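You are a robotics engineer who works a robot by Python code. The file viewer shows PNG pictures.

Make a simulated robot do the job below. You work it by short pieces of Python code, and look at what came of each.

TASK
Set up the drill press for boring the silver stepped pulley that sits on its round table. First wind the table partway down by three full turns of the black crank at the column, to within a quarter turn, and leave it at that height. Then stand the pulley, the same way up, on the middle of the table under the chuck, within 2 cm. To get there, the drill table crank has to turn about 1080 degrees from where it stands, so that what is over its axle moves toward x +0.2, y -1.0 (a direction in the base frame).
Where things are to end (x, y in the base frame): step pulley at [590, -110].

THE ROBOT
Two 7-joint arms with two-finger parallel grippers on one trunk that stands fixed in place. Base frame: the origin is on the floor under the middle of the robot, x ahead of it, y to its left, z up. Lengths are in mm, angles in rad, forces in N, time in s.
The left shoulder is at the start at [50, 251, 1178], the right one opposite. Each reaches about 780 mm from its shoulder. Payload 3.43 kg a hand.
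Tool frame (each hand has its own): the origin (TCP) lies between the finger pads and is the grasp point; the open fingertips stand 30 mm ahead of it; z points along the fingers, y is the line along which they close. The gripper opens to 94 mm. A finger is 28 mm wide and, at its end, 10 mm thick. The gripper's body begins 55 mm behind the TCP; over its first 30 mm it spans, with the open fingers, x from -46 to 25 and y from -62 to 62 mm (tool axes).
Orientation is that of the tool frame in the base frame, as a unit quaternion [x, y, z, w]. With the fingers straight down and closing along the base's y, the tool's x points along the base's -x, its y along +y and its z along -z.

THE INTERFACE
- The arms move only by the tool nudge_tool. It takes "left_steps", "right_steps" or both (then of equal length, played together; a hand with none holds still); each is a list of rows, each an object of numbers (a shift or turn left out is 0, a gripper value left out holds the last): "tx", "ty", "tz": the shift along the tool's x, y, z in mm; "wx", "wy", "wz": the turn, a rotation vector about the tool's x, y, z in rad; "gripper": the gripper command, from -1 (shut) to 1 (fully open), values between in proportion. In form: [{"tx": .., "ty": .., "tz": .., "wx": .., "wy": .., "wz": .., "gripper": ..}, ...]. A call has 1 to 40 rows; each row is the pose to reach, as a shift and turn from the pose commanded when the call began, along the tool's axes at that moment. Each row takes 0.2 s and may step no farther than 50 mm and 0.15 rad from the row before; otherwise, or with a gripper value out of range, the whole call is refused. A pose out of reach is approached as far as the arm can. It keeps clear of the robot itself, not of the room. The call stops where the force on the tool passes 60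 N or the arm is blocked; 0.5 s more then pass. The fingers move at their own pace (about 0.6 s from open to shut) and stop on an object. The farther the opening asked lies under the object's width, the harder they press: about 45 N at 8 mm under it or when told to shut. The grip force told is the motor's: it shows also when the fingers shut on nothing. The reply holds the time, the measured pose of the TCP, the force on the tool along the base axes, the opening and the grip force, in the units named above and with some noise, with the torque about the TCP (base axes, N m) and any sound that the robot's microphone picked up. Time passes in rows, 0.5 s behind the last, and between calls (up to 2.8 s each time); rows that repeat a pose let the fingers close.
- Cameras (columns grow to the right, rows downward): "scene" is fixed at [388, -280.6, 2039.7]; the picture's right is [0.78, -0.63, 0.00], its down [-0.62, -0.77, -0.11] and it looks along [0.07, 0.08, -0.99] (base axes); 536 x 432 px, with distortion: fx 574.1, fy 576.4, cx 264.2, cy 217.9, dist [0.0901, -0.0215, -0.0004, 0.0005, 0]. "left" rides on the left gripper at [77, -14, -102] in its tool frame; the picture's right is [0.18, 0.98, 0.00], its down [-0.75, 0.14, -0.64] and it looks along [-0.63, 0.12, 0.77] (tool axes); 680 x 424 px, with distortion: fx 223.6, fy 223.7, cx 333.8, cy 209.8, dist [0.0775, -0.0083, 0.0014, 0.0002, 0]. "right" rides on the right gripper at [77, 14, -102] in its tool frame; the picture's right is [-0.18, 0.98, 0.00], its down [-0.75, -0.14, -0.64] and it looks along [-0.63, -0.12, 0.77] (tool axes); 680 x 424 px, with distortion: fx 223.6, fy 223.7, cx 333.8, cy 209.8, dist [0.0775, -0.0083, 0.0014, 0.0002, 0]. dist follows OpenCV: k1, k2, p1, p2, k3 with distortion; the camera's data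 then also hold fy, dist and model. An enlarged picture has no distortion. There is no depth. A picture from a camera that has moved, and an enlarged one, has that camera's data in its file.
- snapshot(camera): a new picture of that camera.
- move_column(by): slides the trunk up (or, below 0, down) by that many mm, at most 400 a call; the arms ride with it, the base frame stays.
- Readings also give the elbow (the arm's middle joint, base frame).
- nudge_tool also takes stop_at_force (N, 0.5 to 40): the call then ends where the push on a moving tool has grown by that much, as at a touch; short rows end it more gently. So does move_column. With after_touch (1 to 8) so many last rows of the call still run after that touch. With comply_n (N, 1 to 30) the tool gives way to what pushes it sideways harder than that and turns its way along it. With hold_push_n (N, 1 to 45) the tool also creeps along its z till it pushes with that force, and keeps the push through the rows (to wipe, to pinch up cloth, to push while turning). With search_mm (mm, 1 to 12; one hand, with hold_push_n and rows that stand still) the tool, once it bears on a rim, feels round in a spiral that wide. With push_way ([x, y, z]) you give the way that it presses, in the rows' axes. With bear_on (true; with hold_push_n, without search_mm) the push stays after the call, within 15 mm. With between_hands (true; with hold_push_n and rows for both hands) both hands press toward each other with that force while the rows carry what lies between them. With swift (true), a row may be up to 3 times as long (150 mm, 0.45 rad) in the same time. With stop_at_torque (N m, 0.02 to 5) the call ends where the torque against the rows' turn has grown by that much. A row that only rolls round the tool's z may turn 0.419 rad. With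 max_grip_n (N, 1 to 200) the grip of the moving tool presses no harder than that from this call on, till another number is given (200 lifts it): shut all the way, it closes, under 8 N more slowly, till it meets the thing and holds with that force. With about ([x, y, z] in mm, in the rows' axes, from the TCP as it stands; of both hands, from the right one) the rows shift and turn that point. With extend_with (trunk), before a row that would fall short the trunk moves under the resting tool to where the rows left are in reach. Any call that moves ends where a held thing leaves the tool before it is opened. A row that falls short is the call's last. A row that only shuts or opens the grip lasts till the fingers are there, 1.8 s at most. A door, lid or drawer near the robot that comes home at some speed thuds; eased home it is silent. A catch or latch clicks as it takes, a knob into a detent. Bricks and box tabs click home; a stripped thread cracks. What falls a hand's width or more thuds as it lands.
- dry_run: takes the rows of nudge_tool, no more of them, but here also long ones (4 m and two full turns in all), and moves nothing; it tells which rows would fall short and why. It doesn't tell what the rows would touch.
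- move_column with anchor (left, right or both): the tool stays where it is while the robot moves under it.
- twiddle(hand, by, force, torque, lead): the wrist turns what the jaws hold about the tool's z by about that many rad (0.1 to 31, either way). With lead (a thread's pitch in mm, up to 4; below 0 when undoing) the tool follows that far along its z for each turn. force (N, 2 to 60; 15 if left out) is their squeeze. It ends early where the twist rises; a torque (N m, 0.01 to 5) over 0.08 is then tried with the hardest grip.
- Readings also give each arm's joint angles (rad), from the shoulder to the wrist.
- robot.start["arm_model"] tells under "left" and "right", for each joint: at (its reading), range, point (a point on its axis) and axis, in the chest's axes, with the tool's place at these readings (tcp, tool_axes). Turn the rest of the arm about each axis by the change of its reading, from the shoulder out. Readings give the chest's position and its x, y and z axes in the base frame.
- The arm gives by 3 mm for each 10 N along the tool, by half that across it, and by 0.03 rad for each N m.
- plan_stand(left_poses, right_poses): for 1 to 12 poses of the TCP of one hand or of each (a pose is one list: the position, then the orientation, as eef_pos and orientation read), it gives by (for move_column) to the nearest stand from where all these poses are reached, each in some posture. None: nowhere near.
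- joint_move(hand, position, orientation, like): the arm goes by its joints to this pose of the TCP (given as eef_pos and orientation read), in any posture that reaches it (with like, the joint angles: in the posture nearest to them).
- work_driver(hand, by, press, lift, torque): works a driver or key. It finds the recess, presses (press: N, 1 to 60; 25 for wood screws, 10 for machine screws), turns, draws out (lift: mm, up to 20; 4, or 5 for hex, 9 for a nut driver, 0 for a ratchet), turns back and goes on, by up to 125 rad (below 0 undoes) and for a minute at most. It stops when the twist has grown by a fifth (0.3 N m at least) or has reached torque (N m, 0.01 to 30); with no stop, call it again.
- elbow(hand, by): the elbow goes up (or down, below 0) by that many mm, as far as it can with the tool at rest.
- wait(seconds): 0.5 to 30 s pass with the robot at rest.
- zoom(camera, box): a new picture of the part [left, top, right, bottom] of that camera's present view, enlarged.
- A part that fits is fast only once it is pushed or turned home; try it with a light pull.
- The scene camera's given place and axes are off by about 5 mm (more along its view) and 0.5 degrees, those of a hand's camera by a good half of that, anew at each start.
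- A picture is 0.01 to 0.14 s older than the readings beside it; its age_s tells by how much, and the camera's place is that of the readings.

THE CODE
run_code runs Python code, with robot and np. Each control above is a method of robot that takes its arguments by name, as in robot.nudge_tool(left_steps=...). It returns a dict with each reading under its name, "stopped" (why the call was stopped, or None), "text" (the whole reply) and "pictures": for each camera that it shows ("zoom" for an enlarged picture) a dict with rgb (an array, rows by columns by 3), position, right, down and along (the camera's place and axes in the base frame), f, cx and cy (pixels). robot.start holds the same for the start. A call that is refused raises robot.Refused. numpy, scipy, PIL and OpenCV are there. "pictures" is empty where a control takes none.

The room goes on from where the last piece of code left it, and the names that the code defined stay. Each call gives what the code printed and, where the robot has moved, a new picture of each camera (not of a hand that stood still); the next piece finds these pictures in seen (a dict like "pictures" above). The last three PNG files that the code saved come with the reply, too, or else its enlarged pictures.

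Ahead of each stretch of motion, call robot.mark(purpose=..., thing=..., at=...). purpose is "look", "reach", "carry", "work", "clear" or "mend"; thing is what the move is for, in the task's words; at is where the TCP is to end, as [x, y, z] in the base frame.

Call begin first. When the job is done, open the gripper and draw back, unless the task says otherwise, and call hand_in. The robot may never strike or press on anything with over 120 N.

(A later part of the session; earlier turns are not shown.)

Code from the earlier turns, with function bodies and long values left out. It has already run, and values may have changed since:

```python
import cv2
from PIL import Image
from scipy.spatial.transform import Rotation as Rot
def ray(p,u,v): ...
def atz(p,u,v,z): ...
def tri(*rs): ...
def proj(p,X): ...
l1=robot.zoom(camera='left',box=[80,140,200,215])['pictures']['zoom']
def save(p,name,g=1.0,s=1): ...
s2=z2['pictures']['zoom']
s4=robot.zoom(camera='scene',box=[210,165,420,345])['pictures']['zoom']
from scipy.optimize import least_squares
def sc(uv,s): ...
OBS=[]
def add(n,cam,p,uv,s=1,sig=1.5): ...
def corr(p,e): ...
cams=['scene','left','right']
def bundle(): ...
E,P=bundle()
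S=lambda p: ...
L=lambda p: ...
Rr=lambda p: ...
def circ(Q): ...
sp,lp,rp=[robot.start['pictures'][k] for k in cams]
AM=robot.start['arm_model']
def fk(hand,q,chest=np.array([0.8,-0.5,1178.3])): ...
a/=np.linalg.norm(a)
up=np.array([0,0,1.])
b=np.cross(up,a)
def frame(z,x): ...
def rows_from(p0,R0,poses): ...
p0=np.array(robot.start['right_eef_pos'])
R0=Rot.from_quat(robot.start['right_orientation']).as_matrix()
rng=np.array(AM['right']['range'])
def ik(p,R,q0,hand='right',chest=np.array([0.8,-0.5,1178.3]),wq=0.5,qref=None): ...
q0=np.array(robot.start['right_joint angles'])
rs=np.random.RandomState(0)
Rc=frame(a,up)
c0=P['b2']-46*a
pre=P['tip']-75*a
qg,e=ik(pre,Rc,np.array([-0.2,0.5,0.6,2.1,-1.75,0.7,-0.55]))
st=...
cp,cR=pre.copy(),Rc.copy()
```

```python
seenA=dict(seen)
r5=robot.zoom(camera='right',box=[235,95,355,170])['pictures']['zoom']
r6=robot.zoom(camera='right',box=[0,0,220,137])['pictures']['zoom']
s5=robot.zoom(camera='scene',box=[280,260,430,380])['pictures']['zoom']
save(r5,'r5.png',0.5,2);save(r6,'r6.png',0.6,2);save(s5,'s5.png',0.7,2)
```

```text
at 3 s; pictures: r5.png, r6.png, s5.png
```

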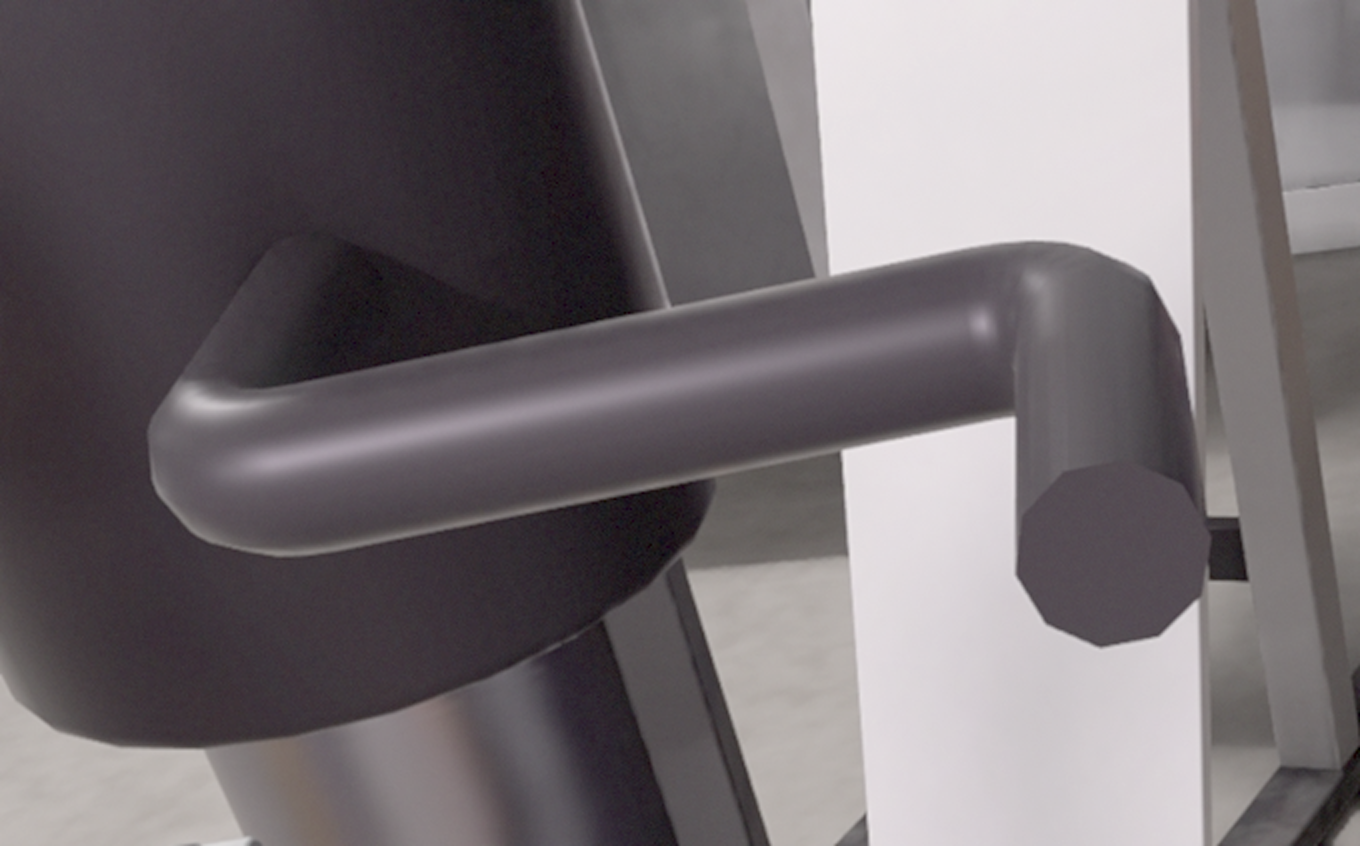

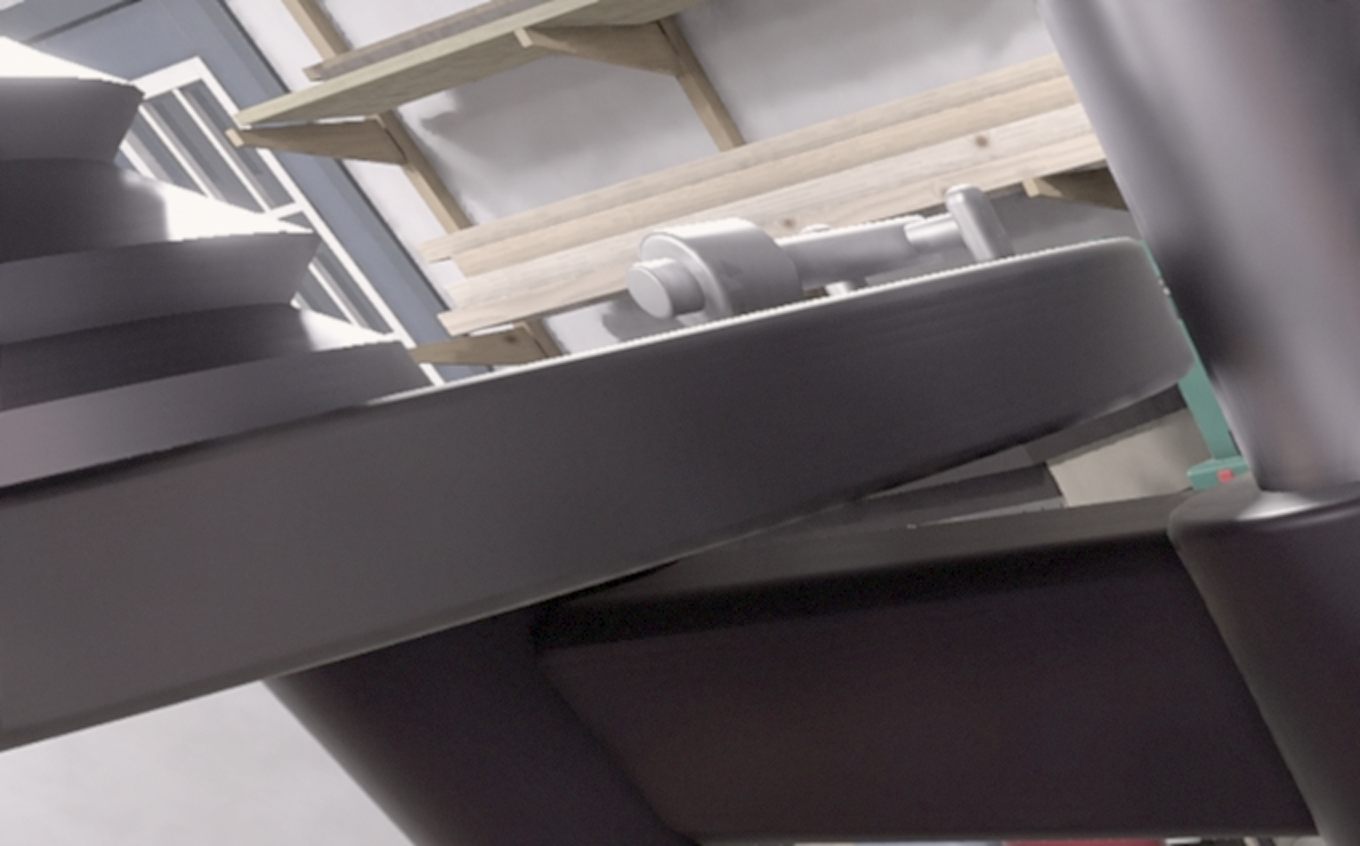

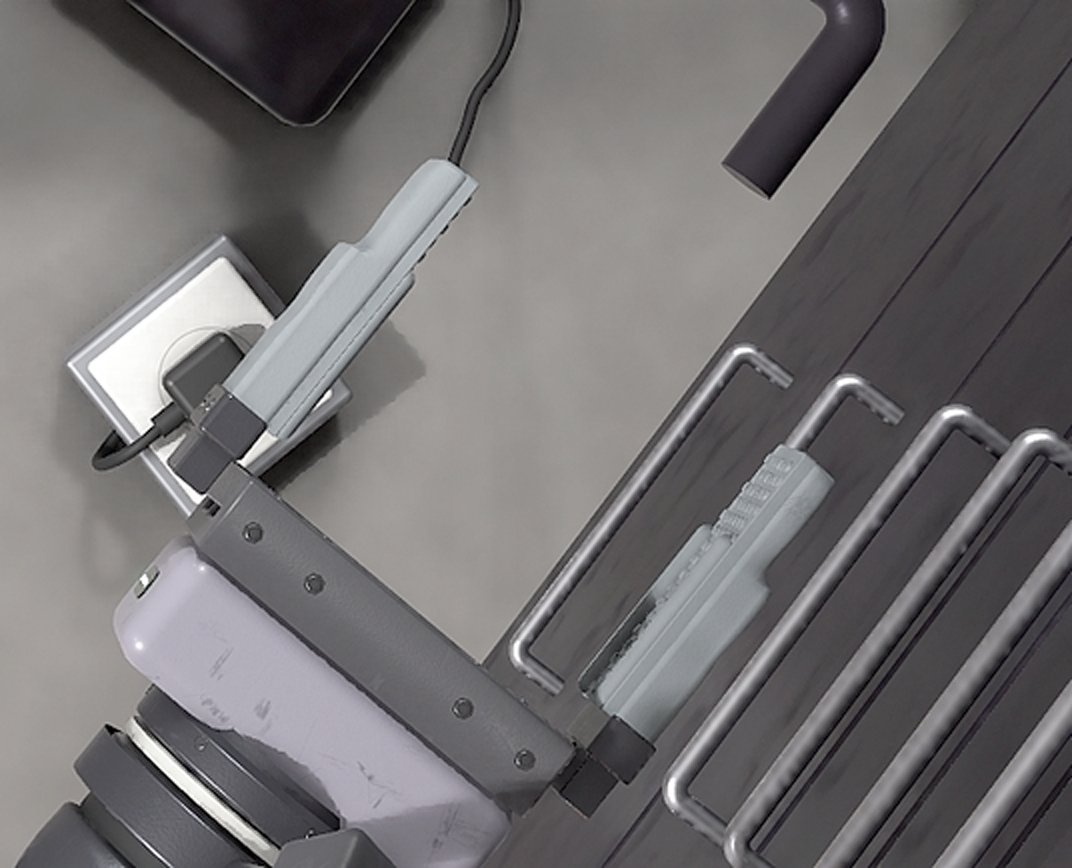

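```python
add('tip','right',r5,(1113,554),2,1.5);add('tip','scene',s5,(746,181),2,1)
add('b1','right',r5,(1096,312),2,4);add('b2','right',r5,(197,487),2,6)
pA=np.array(st['right_eef_pos']);RA=Rot.from_quat(st['right_orientation']).as_matrix()
EDG=[] # segment, cam,pic,uv
def edge(seg,cam,p,uvs,s=1):
    for uv in uvs: EDG.append((seg,cam,p,sc(uv,s)))
edge('arm','right',r5,[(400,361),(660,310),(800,282),(950,251),(400,538),(600,497),(840,450),(1000,418)],2)
edge('han','right',r5,[(1016,430),(1016,520),(1191,400),(1202,490)],2)
edge('axl','right',r5,[(265,256),(220,321),(182,376)],2)
edge('han','scene',s5,[(735,148),(810,47),(785,177),(868,67)],2)
edge('arm','scene',s4,[(830,337),(930,417),(800,363),(905,449)],2)
edge('axl','scene',s4,[(822,223),(785,271),(860,240),(815,301)],2)
edge('arm','left',l1,[(290,241),(390,236),(290,276),(400,272)])
edge('han','left',l1,[(150,175),(200,239),(195,160),(240,222)])
edge('axl','left',l1,[(445,296),(475,342),(480,279),(508,323)])
SCR=[('right',seenA['right'],[(187,293),(245,285),(394.5,268),(465,261.5)],1,pA,RA,0.7),('scene',s5,[(253,532),(315,583),(463,708),(525,759)],2,pA,RA,1.2),
     ('left',lp,[(425,498),(562,512),(856,547),(969,562)],2,np.array(robot.start['left_eef_pos']),Rot.from_quat(robot.start['left_orientation']).as_matrix(),0.7)]
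def crank(k):
    c=k[:3];aa=np.array([np.cos(k[3]),np.sin(k[3]),0]);bb=np.cross(up,aa);d=-bb*np.cos(k[4])-up*np.sin(k[4])
    return dict(b2=c,b1=c+k[5]*d,tip=c+k[5]*d-k[7]*aa,seg=dict(arm=(c,d),han=(c+k[5]*d,aa),axl=(c,aa)),r=k[6])
def bundle2():
    names=sorted({o[0] for o in OBS}-{'b1','b2','tip'})
    X0=[P[n] for n in names]
    pri=np.r_[3,3,6,[.0055]*3,[2]*3,[.0033]*3,[2]*3,[.0033]*3]
    def res(x):
        E=(x[:18]*pri).reshape(3,6);k=crank(x[18:26]);g=x[26:30];X=x[30:].reshape(-1,3);r=list(x[:18])
        for n,cam,p,uv,sig in OBS:
            r+=list((proj(corr(p,E[cams.index(cam)]),X[names.index(n)] if n in names else k[n])[0]-uv)/sig)
        for seg,cam,p,uv in EDG:
            o,d=ray(corr(p,E[cams.index(cam)]),*uv);c,e=k['seg'][seg];n=np.cross(d,e);n/=np.linalg.norm(n)
            r.append((abs((o-c)@n)-k['r'])/(0.25 if cam=='right' else 0.6))
        for cam,p,uvs,s,pp,RR,sig in SCR:
            for y,uv in zip((-g[2],-g[3],g[3],g[2]),uvs):
                r+=list((proj(corr(p,E[cams.index(cam)]),pp+RR@np.array([g[0],y,g[1]]))[0]-sc(uv,s))/sig)
        return np.array(r)
    s=least_squares(res,np.r_[np.zeros(18),P['b2'],0.22,0,80,7,48,25,-62,45,25,np.ravel(X0)],x_scale='jac')
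    sd=np.sqrt(np.diag(np.linalg.inv(s.jac.T@s.jac)))
    print(s.cost,s.x[:18]);print('crank',s.x[18:26],sd[18:26]);print('screws',s.x[26:30]);print(np.round(s.fun[18:],1))
    PP=dict(zip(names,s.x[30:].reshape(-1,3)));k=crank(s.x[18:26]);PP.update({n:k[n] for n in('b1','b2','tip')})
    return dict(zip(cams,(s.x[:18]*pri).reshape(3,6))),PP,s.x[18:26]
E,P,K=bundle2();print(E);print(P)
print('tip in tool',RA.T@(P['tip']-pA))
for z in (1140,1150): print(atz(S(s2),323,109,z))
```

```text
19.24376652677414 [-0.545  1.072  0.789 -2.138 -0.947 -0.326 -1.316  0.043  0.208 -0.917 -0.317  0.074 -0.367 -0.274  0.07   0.291 -0.429 -0.059]
crank [ 554.661 -329.496 1067.207    0.227   -0.005   80.106    6.904   49.455] [1.193 0.436 1.034 0.005 0.003 0.423 0.065 0.366]
screws [ 23.831 -62.999  39.256  21.584]
[-0.  -0.1 -0.1  0.1 -0.1 -0.1  0.  -0.5 -0.3  0.1 -0.1 -0.4  0.3 -0.1  0.2 -0.8  0.3  0.6 -0.3  0.1  0.4 -0.2 -0.3  0.5  0.1  0.3 -0.2  0.5  0.4
 -0.5 -0.2  0.3  0.2  0.2 -0.1  0.1 -0.6 -0.4 -0.   0.  -0.4 -0.8  0.7 -0.   0.9 -0.5 -0.5 -0.5 -0.2  1.3 -0.5  0.6 -0.1 -0.4  0.6 -0.1 -0.  -1.4
  0.9  1.4  0.   0.2  0.1  0.1  0.2  1.   0.6  0.5 -0.3 -0.2  0.1 -0.3  0.4 -0.2  0.9  0.3  1.   0.3  0.1  0.2  0.5  0.1  0.2  0.1 -0.1 -0.5 -0.3
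 -0.4  0.  -0.1 -0.3 -0.8 -0.1 -0.6 -1.   0.4 -0.7 -1.   1.   0.2  0.1  0.   1.  -0.3  0.5 -0.   0.1  0.3 -0.3  0.2  0.1 -0.2 -0.5 -0.3  0.3  0.2
 -0.2 -0.2  0.3  0.   0.1  0.1 -0.   0.1  0.2 -0.4  0.1  0.2 -0.1 -0.  -0.   0.1 -0.4  0.  -0.2 -0.4  0.1  0.2  0.4]
{'scene': array([-1.634,  3.216,  4.734, -0.012, -0.005, -0.002]), 'left': array([-2.631,  0.085,  0.417, -0.003, -0.001,  0.   ]), 'right': array([-0.735, -0.547,  0.139,  0.001, -0.001, -0.   ])}
{'A': array([ 364.915, -426.524,   54.789]), 'B': array([ 461.237, -426.981,   57.799]), 'C': array([ 460.368, -521.706,   64.443]), 'D': array([ 365.025, -522.137,   59.595]), 'base': array([ 601.531, -319.676, 1065.195]), 'h1': array([ 596.935, -604.153,  289.585]), 'h2': array([ 597.493, -604.718,  479.365]), 'si': array([ 546.487,  -76.347, 1145.926]), 'so': array([ 487.712,  -38.654, 1146.505]), 'b1': array([ 572.699, -407.545, 1067.594]), 'b2': array([ 554.661, -329.496, 1067.207]), 'tip': array([ 524.514, -418.681, 1067.594])}
tip in tool [ 3.114  0.682 71.965]
[ 595.337 -103.446 1140.   ]
[ 592.986 -105.438 1150.   ]
at 3 s; pictures: none, as the robot has not moved
```

```python
l7=robot.zoom(camera='left',box=[350,150,530,262])['pictures']['zoom']
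im=cv2.resize((255*(l7['rgb']/255.)**0.5).astype(np.uint8),None,fx=2,fy=2,interpolation=cv2.INTER_CUBIC)
pl=np.array(st['left_eef_pos']);Rl=Rot.from_quat(st['left_orientation']).as_matrix()
for x in (-14,-7,0,7,14):
    for z in range(-40,31,10):
        u,v=proj(L(l7),pl+Rl@np.array([x,47,z]))[0]*2+.5
        cv2.circle(im,(int(u),int(v)),3,(255,0,0) if z else (0,255,0),-1)
Image.fromarray(im).save('l7.png')
```

```text
at 3 s; pictures: l7.png
```

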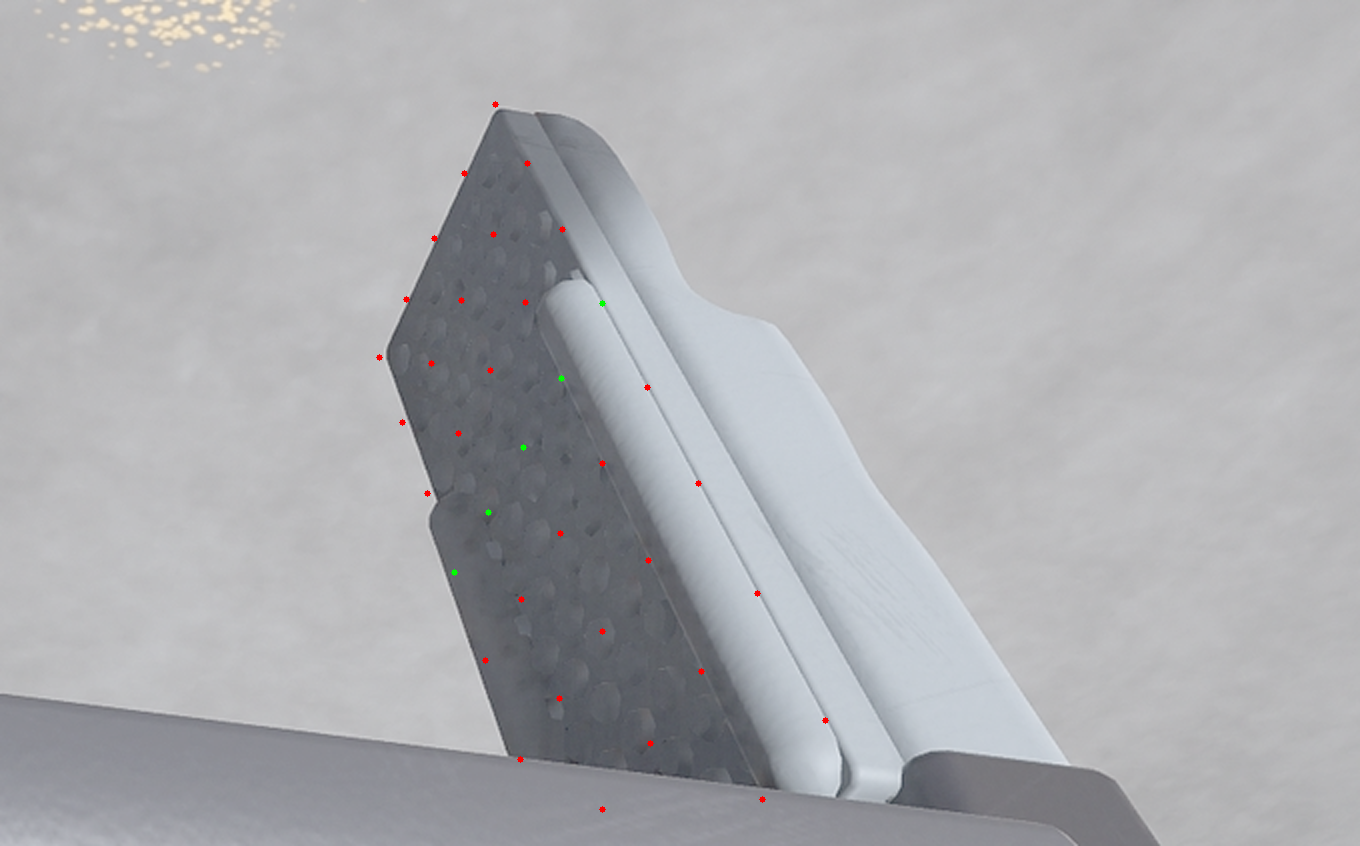

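```python
a=np.array([np.cos(K[3]),np.sin(K[3]),0]);b=np.cross(up,a);Rc=frame(a,up)
c0=K[:3]-44.5*a;RAD=80.0
def hpos(th,pitch=0.): return c0+RAD*(-b*np.cos(th)-up*np.sin(th))-up*pitch*th/(2*np.pi)
q=np.array(st['right_joint angles'])
for s in np.linspace(0,1,6):
    q,e=ik(cp+(hpos(0)-cp)*s,Rc,q)
print(q)
for i,th in enumerate(np.arange(0,6*np.pi,np.pi/12)):
    qn,e=ik(hpos(th,25),Rc,q)
    if i%3==0: print(round(th,2),qn,np.abs(qn-q).max().round(2),fk('right',qn)[2][3])
    q=qn
print(robot.dry_run(right_steps=rows_from(cp,cR,[(hpos(th,25),Rc) for th in np.linspace(0,6*np.pi,37)]))['text'])
```

```text
[-0.939  1.692  0.503  1.884 -1.229 -0.474 -0.371]
0.0 [-0.939  1.692  0.503  1.884 -1.229 -0.474 -0.371] 0.0 [  97.925 -545.915 1190.987]
0.79 [-1.152  1.878  0.44   1.856 -1.192 -0.791 -0.344] 0.11 [ 147.713 -532.793 1201.569]
1.57 [-1.152  2.289  0.146  1.944 -0.919 -1.241 -0.321] 0.15 [ 239.763 -473.866 1240.703]
2.36 [-1.115  2.427  0.167  2.102 -0.743 -1.359 -0.425] 0.06 [ 263.428 -444.089 1260.401]
3.14 [-0.923  2.44   0.171  2.244 -0.623 -1.304 -0.493] 0.08 [ 245.762 -441.076 1301.15 ]
3.93 [-0.646  2.393  0.056  2.276 -0.616 -1.119 -0.441] 0.09 [ 198.509 -453.484 1340.868]
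4.71 [-0.475  2.309 -0.102  2.17  -0.784 -0.932 -0.294] 0.07 [ 159.447 -473.286 1345.797]
5.5 [-0.532  2.206 -0.157  1.995 -1.014 -0.884 -0.139] 0.07 [ 156.066 -493.183 1318.159]
6.28 [-0.8    2.148 -0.056  1.848 -1.121 -0.975 -0.092] 0.11 [ 180.577 -501.695 1276.352]
7.07 [-1.111  2.191  0.104  1.803 -1.069 -1.128 -0.17 ] 0.09 [ 216.152 -492.676 1237.836]
7.85 [-1.152  2.468 -0.     1.932 -0.834 -1.346 -0.19 ] 0.06 [ 271.539 -437.215 1254.619]
8.64 [-1.152  2.566  0.079  2.066 -0.698 -1.446 -0.309] 0.06 [ 287.746 -412.444 1261.902]
9.42 [-1.008  2.563  0.119  2.198 -0.618 -1.424 -0.392] 0.08 [ 273.297 -412.404 1295.093]
10.21 [-0.75   2.524  0.006  2.247 -0.632 -1.265 -0.327] 0.08 [ 230.917 -423.815 1342.324]
11.0 [-0.607  2.459 -0.152  2.15  -0.792 -1.119 -0.17 ] 0.06 [ 197.816 -441.714 1355.067]
11.78 [-0.689  2.374 -0.209  1.968 -0.97  -1.101 -0.034] 0.06 [ 200.211 -461.368 1328.891]
12.57 [-0.944  2.317 -0.12   1.805 -1.036 -1.18  -0.006] 0.1 [ 224.608 -471.878 1279.65 ]
13.35 [-1.152  2.329 -0.     1.781 -0.992 -1.239 -0.092] 0.04 [ 245.904 -467.76  1243.206]
14.14 [-1.152  2.45  -0.     1.928 -0.848 -1.28  -0.192] 0.06 [ 268.376 -441.475 1253.211]
14.92 [-1.152  2.566  0.06   2.056 -0.706 -1.39  -0.291] 0.05 [ 287.572 -412.755 1261.797]
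15.71 [-1.112  2.565  0.146  2.146 -0.642 -1.463 -0.397] 0.04 [ 284.696 -411.513 1271.703]
16.49 [-0.858  2.517  0.033  2.211 -0.657 -1.32  -0.34 ] 0.08 [ 246.848 -425.062 1321.408]
17.28 [-0.713  2.453 -0.125  2.122 -0.804 -1.182 -0.185] 0.06 [ 215.058 -442.786 1337.897]
18.06 [-0.798  2.377 -0.178  1.934 -0.966 -1.165 -0.042] 0.07 [ 216.666 -460.204 1312.378]
every row is in reach
at 3 s; pictures: scene
```

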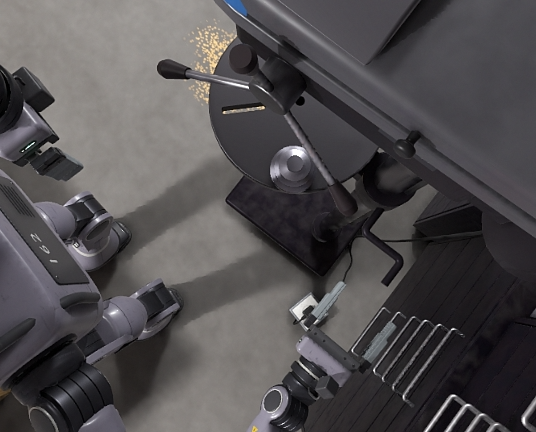

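```python
def show(r,h='right'):
    print('t',r['t'],'stopped',r['stopped'])
    for k in ('eef_pos','force','torque','width','grip_force','joint angles','elbow'): print(' ',k,r[h+'_'+k])
    print(' chest',r['chest position'])
    for ln in r['text'].split('\n'):
        if not ln.startswith(('t:','left_','right_','trunk','chest')): print(' >',ln)
def go(poses,**kw):
    global cp,cR,st
    st=robot.nudge_tool(right_steps=rows_from(cp,cR,poses),**kw)
    if st['stopped'] is None: cp,cR=np.array(poses[-1][0]),np.array(poses[-1][1])
    else: cp,cR=np.array(st['right_eef_pos']),Rot.from_quat(st['right_orientation']).as_matrix()
    show(st);print(' err tool',cR.T@(np.array(st['right_eef_pos'])-cp),Rot.from_matrix(cR.T@Rot.from_quat(st['right_orientation']).as_matrix()).as_rotvec(),'F tool',cR.T@np.array(st['right_force']))
    return st
def slerp(Ra,Rb,s): return Ra@Rot.from_rotvec(s*Rot.from_matrix(Ra.T@Rb).as_rotvec()).as_matrix()
g=lambda w:w/47-1
tgt=hpos(0)
robot.mark(purpose='reach',thing='drill table crank',at=[float(v) for v in tgt])
poses=[(cp+(tgt-cp)*s,slerp(cR,Rc,s),g(w)) for s,w in ((0.2,60),(0.48,40),(0.74,30),(0.92,30),(1,30))]
go(poses)
r8=robot.zoom(camera='right',box=[225,110,415,260])['pictures']['zoom'];save(r8,'r8.png',0.5,2)
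s8=robot.zoom(camera='scene',box=[340,200,440,320])['pictures']['zoom'];save(s8,'s8.png',0.6,2)
```

```text
t 4.8 stopped None
  eef_pos [530.4, -417.2, 1066.9]
  force [0.1, 0.5, -0.2]
  torque [-0.01, 0.01, 0.01]
  width 29.9
  grip_force 0.1
  joint angles [-0.764, 1.768, 0.271, 1.876, -1.236, -0.553, -0.297]
  elbow [109.2, -542.5, 1207.2]
 chest [0.1, -0.6, 1178.3]
 > right joints allow a turn about the tool's z of: [3.316, -3.142]
 err tool [-0.307 -0.012  1.113] [ 0.005  0.004 -0.   ] F tool [-0.2   -0.465  0.21 ]
at 5 s; pictures: scene, right, r8.png, s8.png
```

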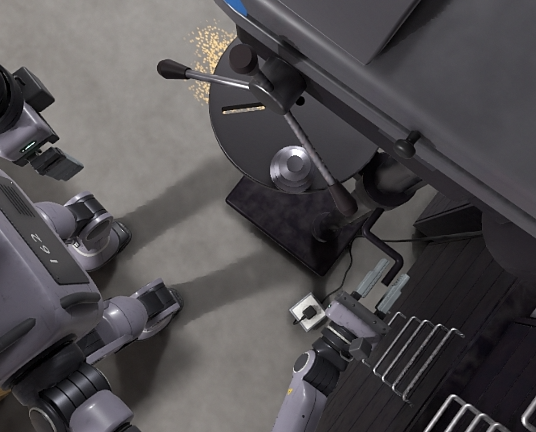

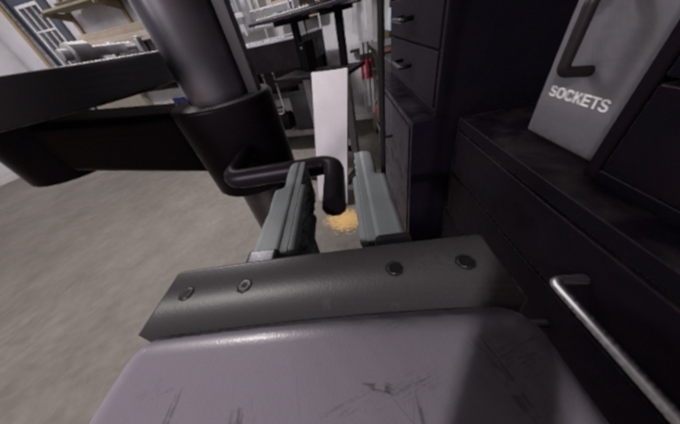

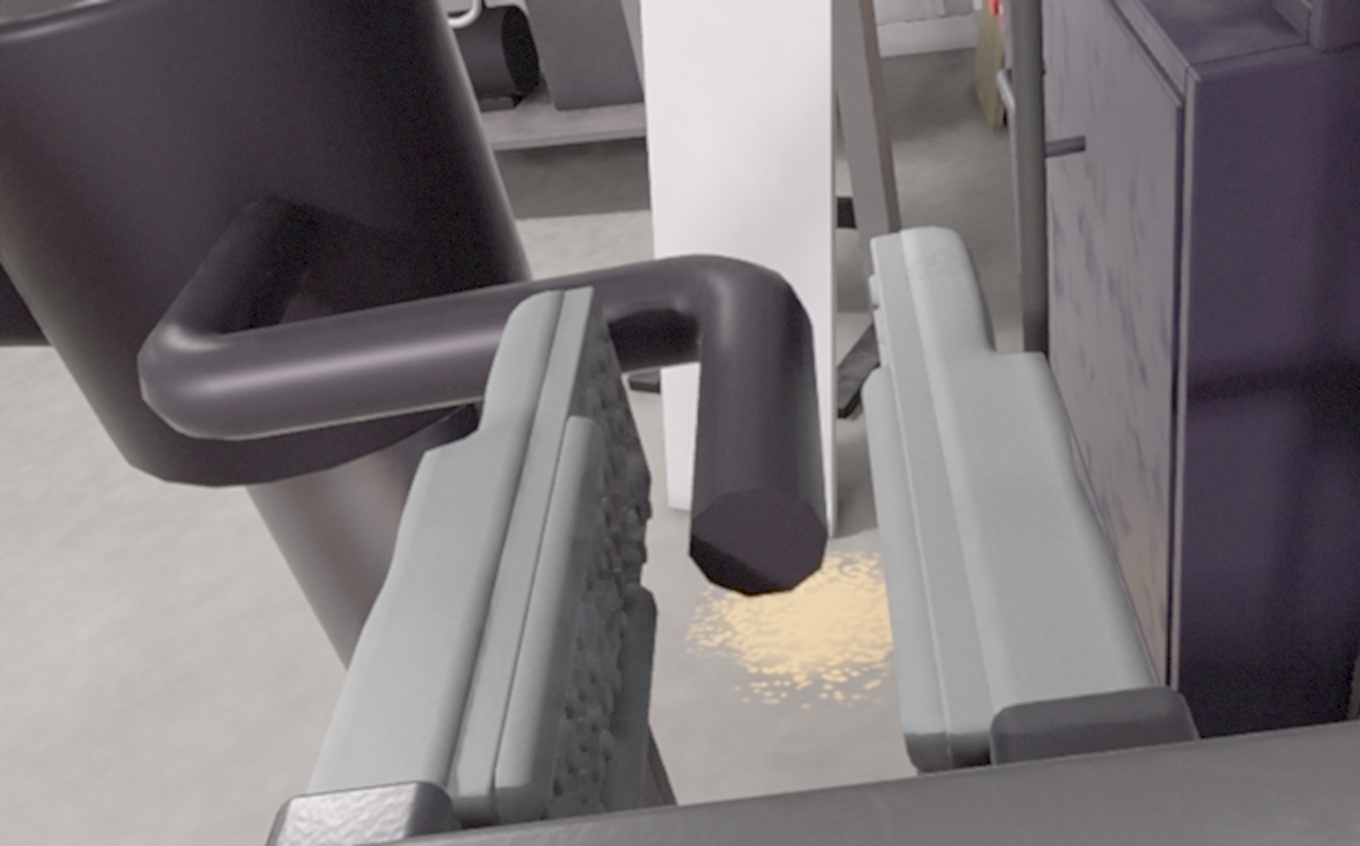

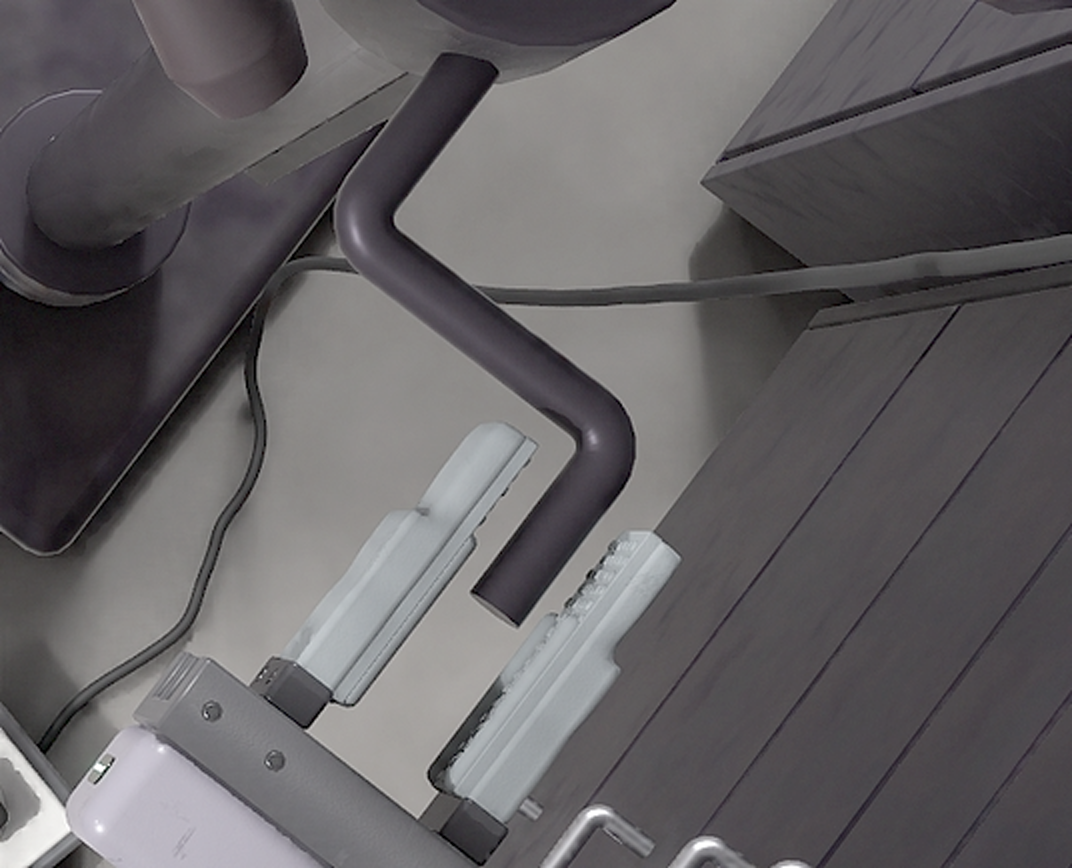

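```python
print(proj(Rr(r8),P['tip'])*2+.5,proj(Rr(r8),P['b2'])*2+.5)
def ata(p,u,v,X):
    o,d=ray(p,u,v);return o+d*((X-o)@a)/(d@a)
t=ata(Rr(r8),*sc((758,541),2),P['tip']);print(t,t-P['tip'])
assert np.linalg.norm(t-P['tip'])<2
ref0=robot.zoom(camera='right',box=[140,60,340,230])['pictures']['zoom']
sref0=robot.zoom(camera='scene',box=[195,40,425,225])['pictures']['zoom']
go([(cp,cR,-1)],max_grip_n=20)
assert 9<st['right_width']<17
ths=np.radians([4,11,20,30,40,50,60,70,79,86,90])
robot.mark(purpose='work',thing='drill table crank',at=[float(v) for v in hpos(ths[-1],20)])
go([(hpos(t,20),Rc) for t in ths])
r9=robot.zoom(camera='right',box=[225,110,415,260])['pictures']['zoom'];save(r9,'r9.png',0.5,2)
s9=robot.zoom(camera='scene',box=[310,180,410,300])['pictures']['zoom'];save(s9,'s9.png',0.6,2)
```

```text
[[757.824 542.379]] [[176.622 398.285]]
[ 524.524 -418.722 1067.77 ] [ 0.01  -0.041  0.176]
t 6.1 stopped None
  eef_pos [530.6, -419.1, 1066.2]
  force [1.0, -4.1, 0.0]
  torque [0.05, -0.03, 0.16]
  width 13.9
  grip_force 17.8
  joint angles [-0.766, 1.768, 0.272, 1.873, -1.243, -0.553, -0.29]
  elbow [109.2, -542.5, 1207.2]
 chest [0.1, -1.1, 1178.3]
 > right joints allow a turn about the tool's z of: [3.316, -3.142]
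 err tool [-1.007  1.884  0.88 ] [0.004 0.004 0.001] F tool [0.    4.22  0.051]
t 8.8 stopped None
  eef_pos [512.9, -342.3, 982.0]
  force [1.8, -6.3, 0.0]
  torque [0.18, -0.15, 0.36]
  width 14.0
  grip_force 18.1
  joint angles [-1.164, 2.225, 0.195, 1.934, -0.962, -1.187, -0.339]
  elbow [226.4, -483.0, 1232.4]
 chest [0.3, -1.1, 1178.8]
 > right joints allow a turn about the tool's z of: [3.316, -2.793]
 err tool [-0.207  3.071  0.928] [0.008 0.003 0.005] F tool [0.    6.544 0.335]
at 9 s; pictures: scene, right, r9.png, s9.png
```

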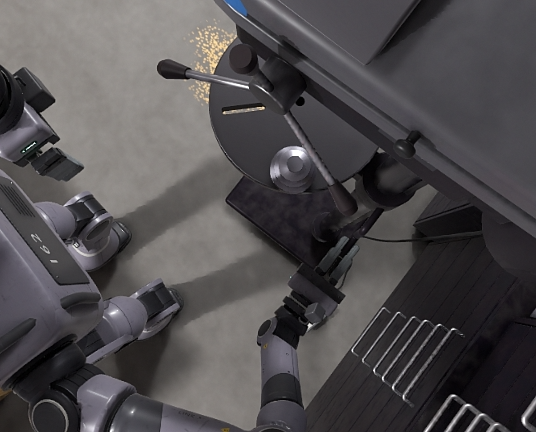

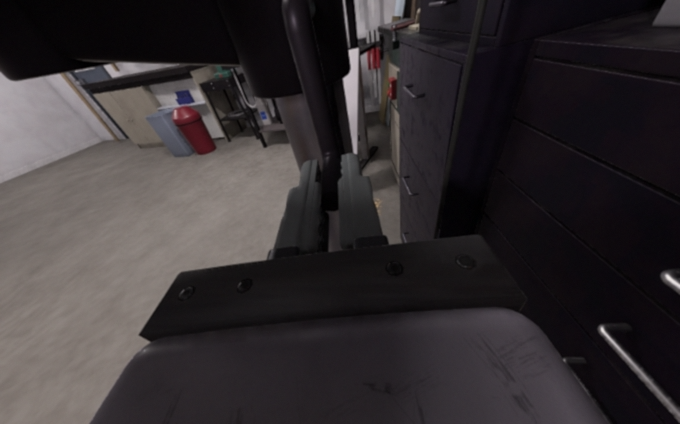

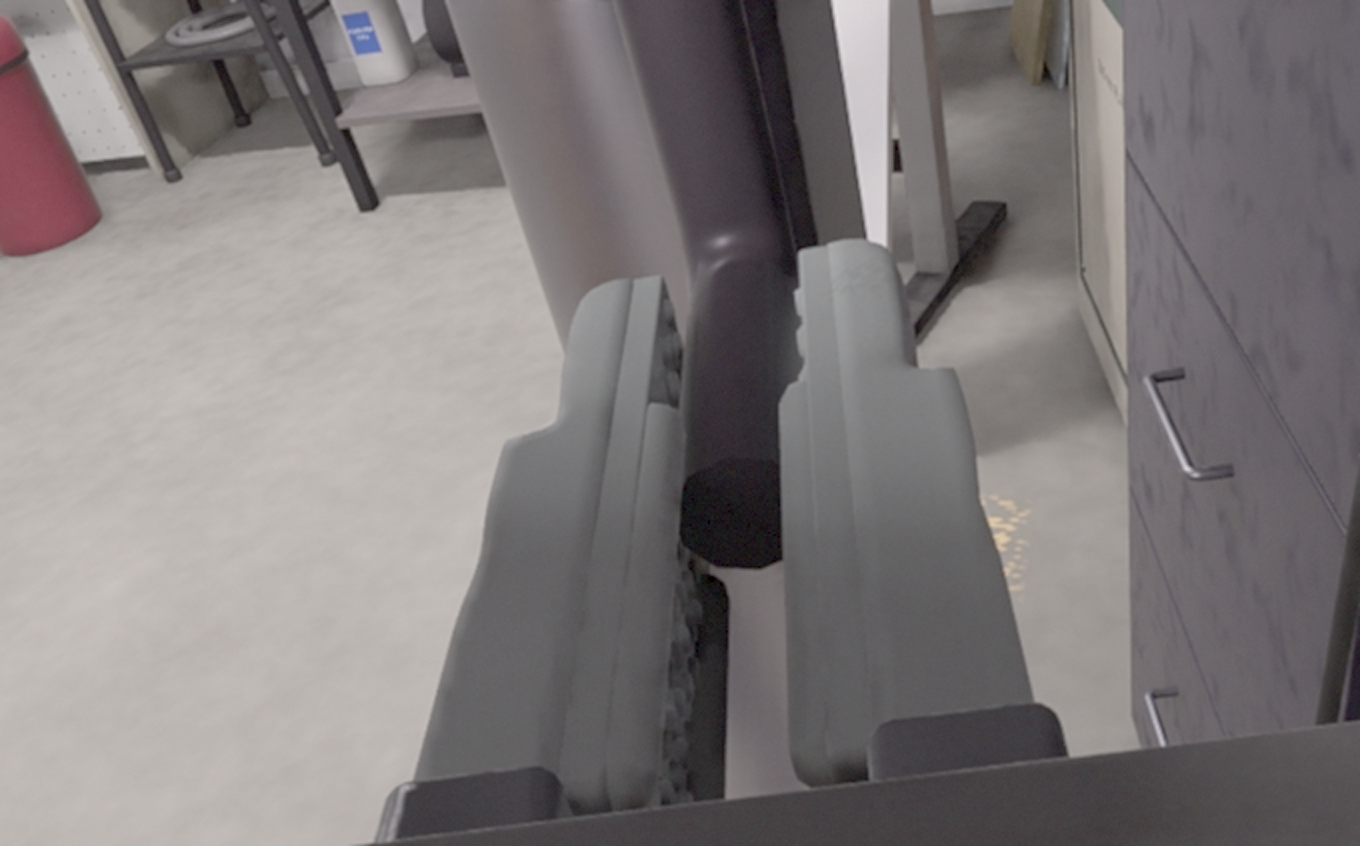

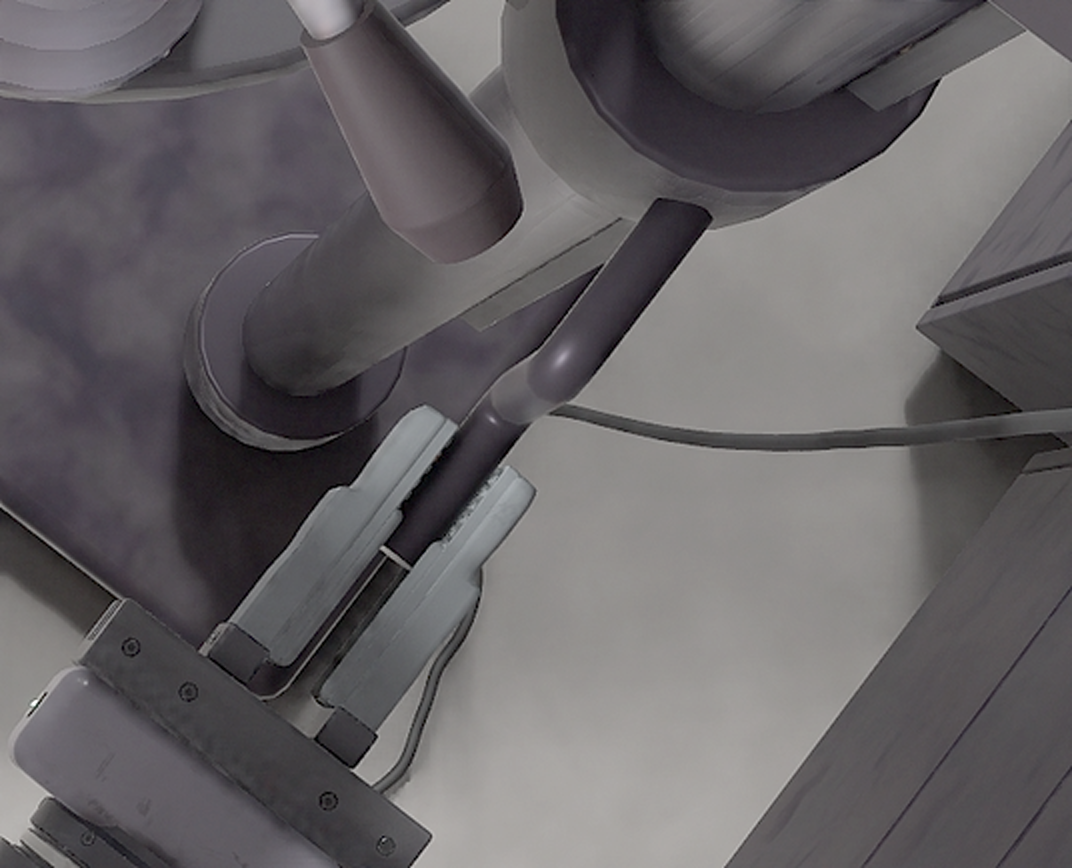

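```python
def tipinfo(p,uv):
    t=ata(Rr(p),*sc(uv,2),P['tip']);pp=np.array(st['right_eef_pos']);RR=Rot.from_quat(st['right_orientation']).as_matrix()
    d=t-K[:3];print('tip',t,'in tool',RR.T@(t-pp),'b',d@b,'z',d[2]);return d@b,d[2]
bb_,zz_=tipinfo(r9,(739,514));print('drop',-zz_-np.sqrt(80.1**2-bb_**2),'angle',np.degrees(np.arccos(-bb_/80.1)))
def table_drop(maxd=120,step=0.25):
    p=robot.zoom(camera='scene',box=[190,60,370,220])['pictures']['zoom']
    g0=cv2.GaussianBlur(cv2.cvtColor(s2['rgb'],cv2.COLOR_RGB2GRAY).astype(np.float32),(0,0),0.8);g1=cv2.GaussianBlur(cv2.cvtColor(p['rgb'],cv2.COLOR_RGB2GRAY).astype(np.float32),(0,0),0.8)
    out=[]
    for nm,(u0,v0,u1,v1),z in (('hole',(316,108,340,128),1146),('slot',(102,112,200,134),1146),('pulley',(262,240,325,325),1190)):
        uv=np.array([(u,v) for u in range(u0,u1,2) for v in range(v0,v1,1)]);ps=S(s2)
        X=np.array([atz(ps,u,v,z) for u,v in uv]);I0=g0[uv[:,1],uv[:,0]];best=[]
        ds=np.arange(-10,maxd,step)
        for d in ds:
            w=proj(S(p),X-up*d).astype(np.float32);I=cv2.remap(g1,w[:,:1].copy(),w[:,1:].copy(),cv2.INTER_LINEAR).ravel();best.append(np.corrcoef(I0,I)[0,1])
        out.append((nm,float(ds[np.nanargmax(best)]),round(float(np.nanmax(best)),3)))
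    print(out);return p
p=table_drop(30)
```

```text
tip [ 506.946 -342.666  986.149] in tool [ 4.164 -1.055 -5.86 ] b -2.0868893643296307 z -81.05792959862401
drop 0.9851196517947045 angle 88.50707260776385
[('hole', 2.0, 1.0), ('slot', 2.0, 0.998), ('pulley', 2.0, 0.97)]
at 9 s; pictures: 037_zoom.png
```

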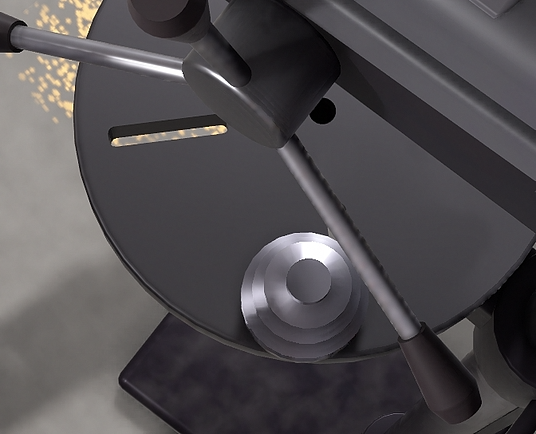

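```python
c0=K[:3]-45.0*a-1.4*b+0.4*up;RAD=80.2;PITCH=8.1
def arc(t0,t1,n):
    w=np.ones(n);w[0]=w[-1]=0.45;w[1]=w[-2]=0.85
    ths=np.radians(t0+(t1-t0)*np.cumsum(w)/w.sum());off=cp-hpos(np.radians(t0),PITCH)
    return [(hpos(t,PITCH)+off*max(0,1-(i+1)/4),Rc) for i,t in enumerate(ths)]
poses=arc(90,450,26)
d=robot.dry_run(right_steps=rows_from(cp,cR,poses))['text'];print(d)
assert d.startswith('every')
robot.mark(purpose='work',thing='drill table crank',at=[float(v) for v in poses[-1][0]])
go(poses)
r9=robot.zoom(camera='right',box=[225,110,415,260])['pictures']['zoom'];save(r9,'r9.png',0.5,2)
s9=robot.zoom(camera='scene',box=[310,180,410,300])['pictures']['zoom'];save(s9,'s9.png',0.6,1)
p=table_drop(40)
```

```text
every row is in reach
t 14.4 stopped None
  eef_pos [510.7, -343.3, 976.3]
  force [2.6, -5.2, -4.8]
  torque [0.15, -0.18, 0.38]
  width 14.0
  grip_force 17.7
  joint angles [-1.162, 2.304, 0.129, 1.925, -0.929, -1.26, -0.29]
  elbow [242.7, -472.9, 1238.5]
 chest [1.3, -2.3, 1178.0]
 > right joints allow a turn about the tool's z of: [3.316, -2.793]
 err tool [-0.982  2.15  -0.94 ] [0.003 0.003 0.005] F tool [-4.8    5.652  1.362]
[('hole', 10.0, 0.999), ('slot', 10.0, 0.98), ('pulley', 10.0, 0.886)]
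at 14 s; pictures: scene, right, r9.png, s9.png
```

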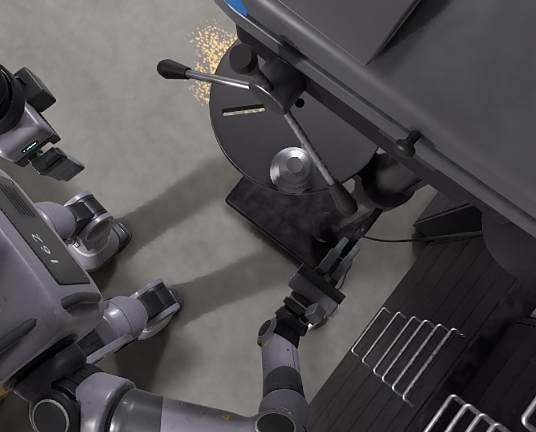

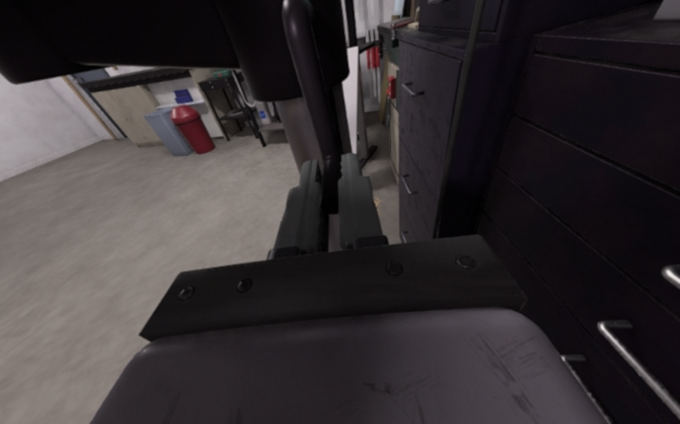

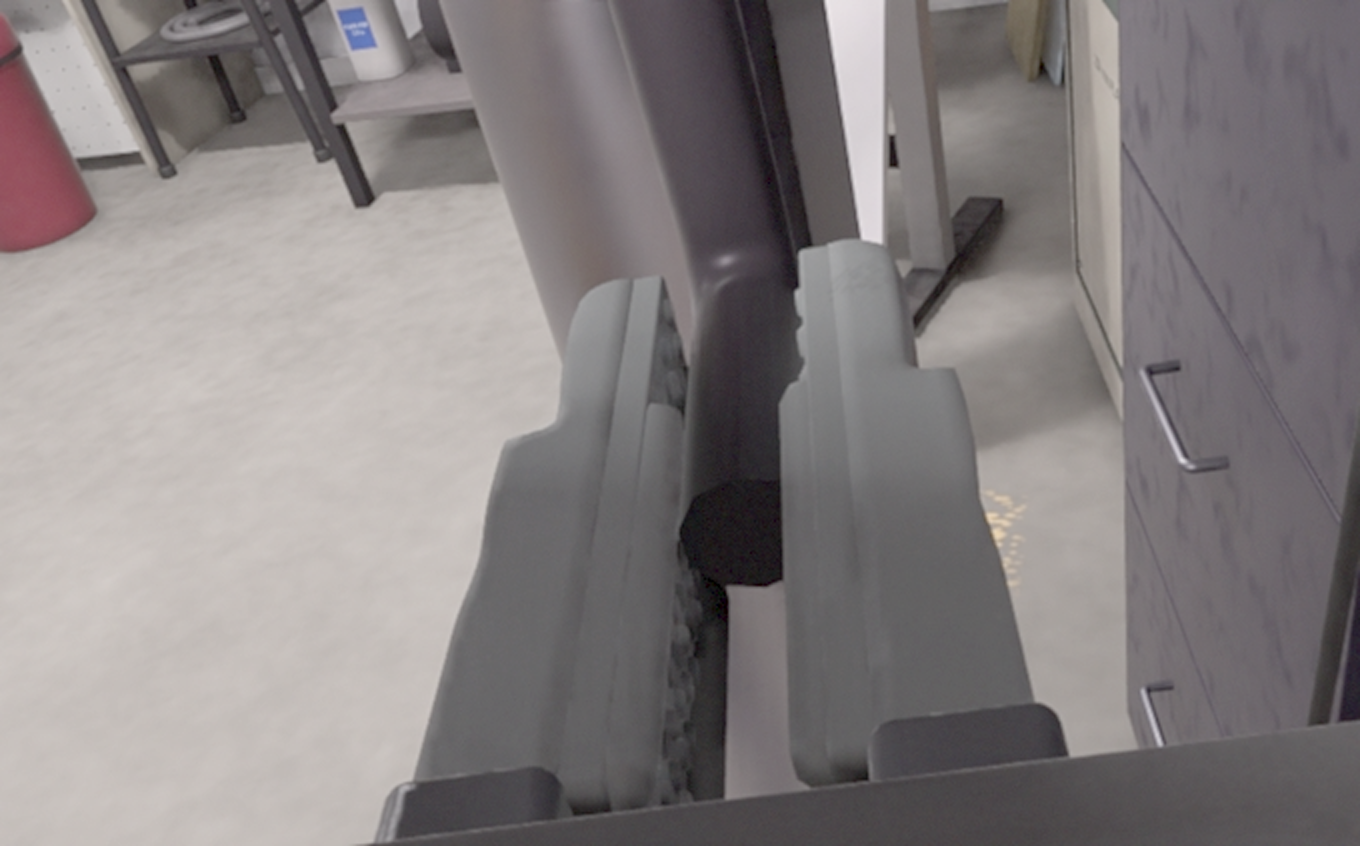

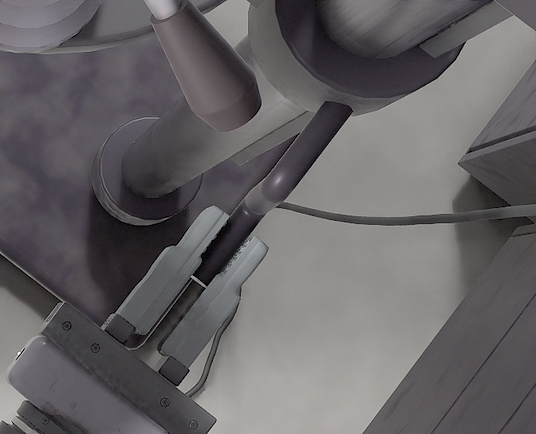

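```python
tipinfo(r9,(741,532))
PITCH=8.0
poses=arc(450,1082,40)
d=robot.dry_run(right_steps=rows_from(cp,cR,poses))['text'];print(d)
assert d.startswith('every')
robot.mark(purpose='work',thing='drill table crank',at=[float(v) for v in poses[-1][0]])
go(poses)
r9=robot.zoom(camera='right',box=[225,110,415,260])['pictures']['zoom'];save(r9,'r9.png',0.5,2)
p=table_drop(40)
s10=robot.zoom(camera='scene',box=[255,130,335,200])['pictures']['zoom'];save(s10,'s10.png',0.8,2)
```

```text
tip [ 507.027 -343.016  977.853] in tool [ 1.559 -1.121 -3.506] b -2.446017891862007 z -89.35331227805966
right hand would fall short: row 23 (row 23: joint 1, 2 at its end (1 is at the shoulder); short by 12.0 mm and 0.0 rad; another posture of the arm reaches the last pose; with extend_with the robot looks for a place from which the rows are in reach)
Traceback (most recent call last):
  File "code18", line 6, in <module>
    assert d.startswith('every')
           ~~~~~~~~~~~~^^^^^^^^^
AssertionError
at 14 s; pictures: scene
```

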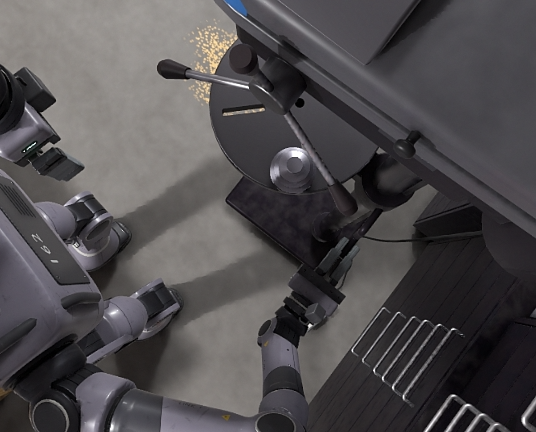

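```python
robot.mark(purpose='work',thing='drill table crank',at=[float(v) for v in poses[-1][0]])
st=robot.move_column(by=-50,anchor='right');show(st)
print(cR.T@(np.array(st['right_eef_pos'])-cp),Rot.from_matrix(cR.T@Rot.from_quat(st['right_orientation']).as_matrix()).as_rotvec())
print(robot.dry_run(right_steps=rows_from(cp,cR,poses))['text'])
r9=robot.zoom(camera='right',box=[225,110,415,260])['pictures']['zoom'];save(r9,'r9.png',0.5,2)
```

```text
t 15.8 stopped None
  eef_pos [510.9, -340.9, 976.8]
  force [0.2, -2.3, -3.9]
  torque [0.07, 0.08, 0.29]
  width 13.9
  grip_force 17.8
  joint angles [-0.929, 2.285, 0.038, 2.035, -0.894, -1.161, -0.304]
  elbow [216.6, -477.0, 1227.4]
 chest [0.4, -1.3, 1128.7]
[-0.482 -0.143 -0.205] [ 0.002 -0.004  0.003]
every row is in reach
at 16 s; pictures: scene, right, left, r9.png
```

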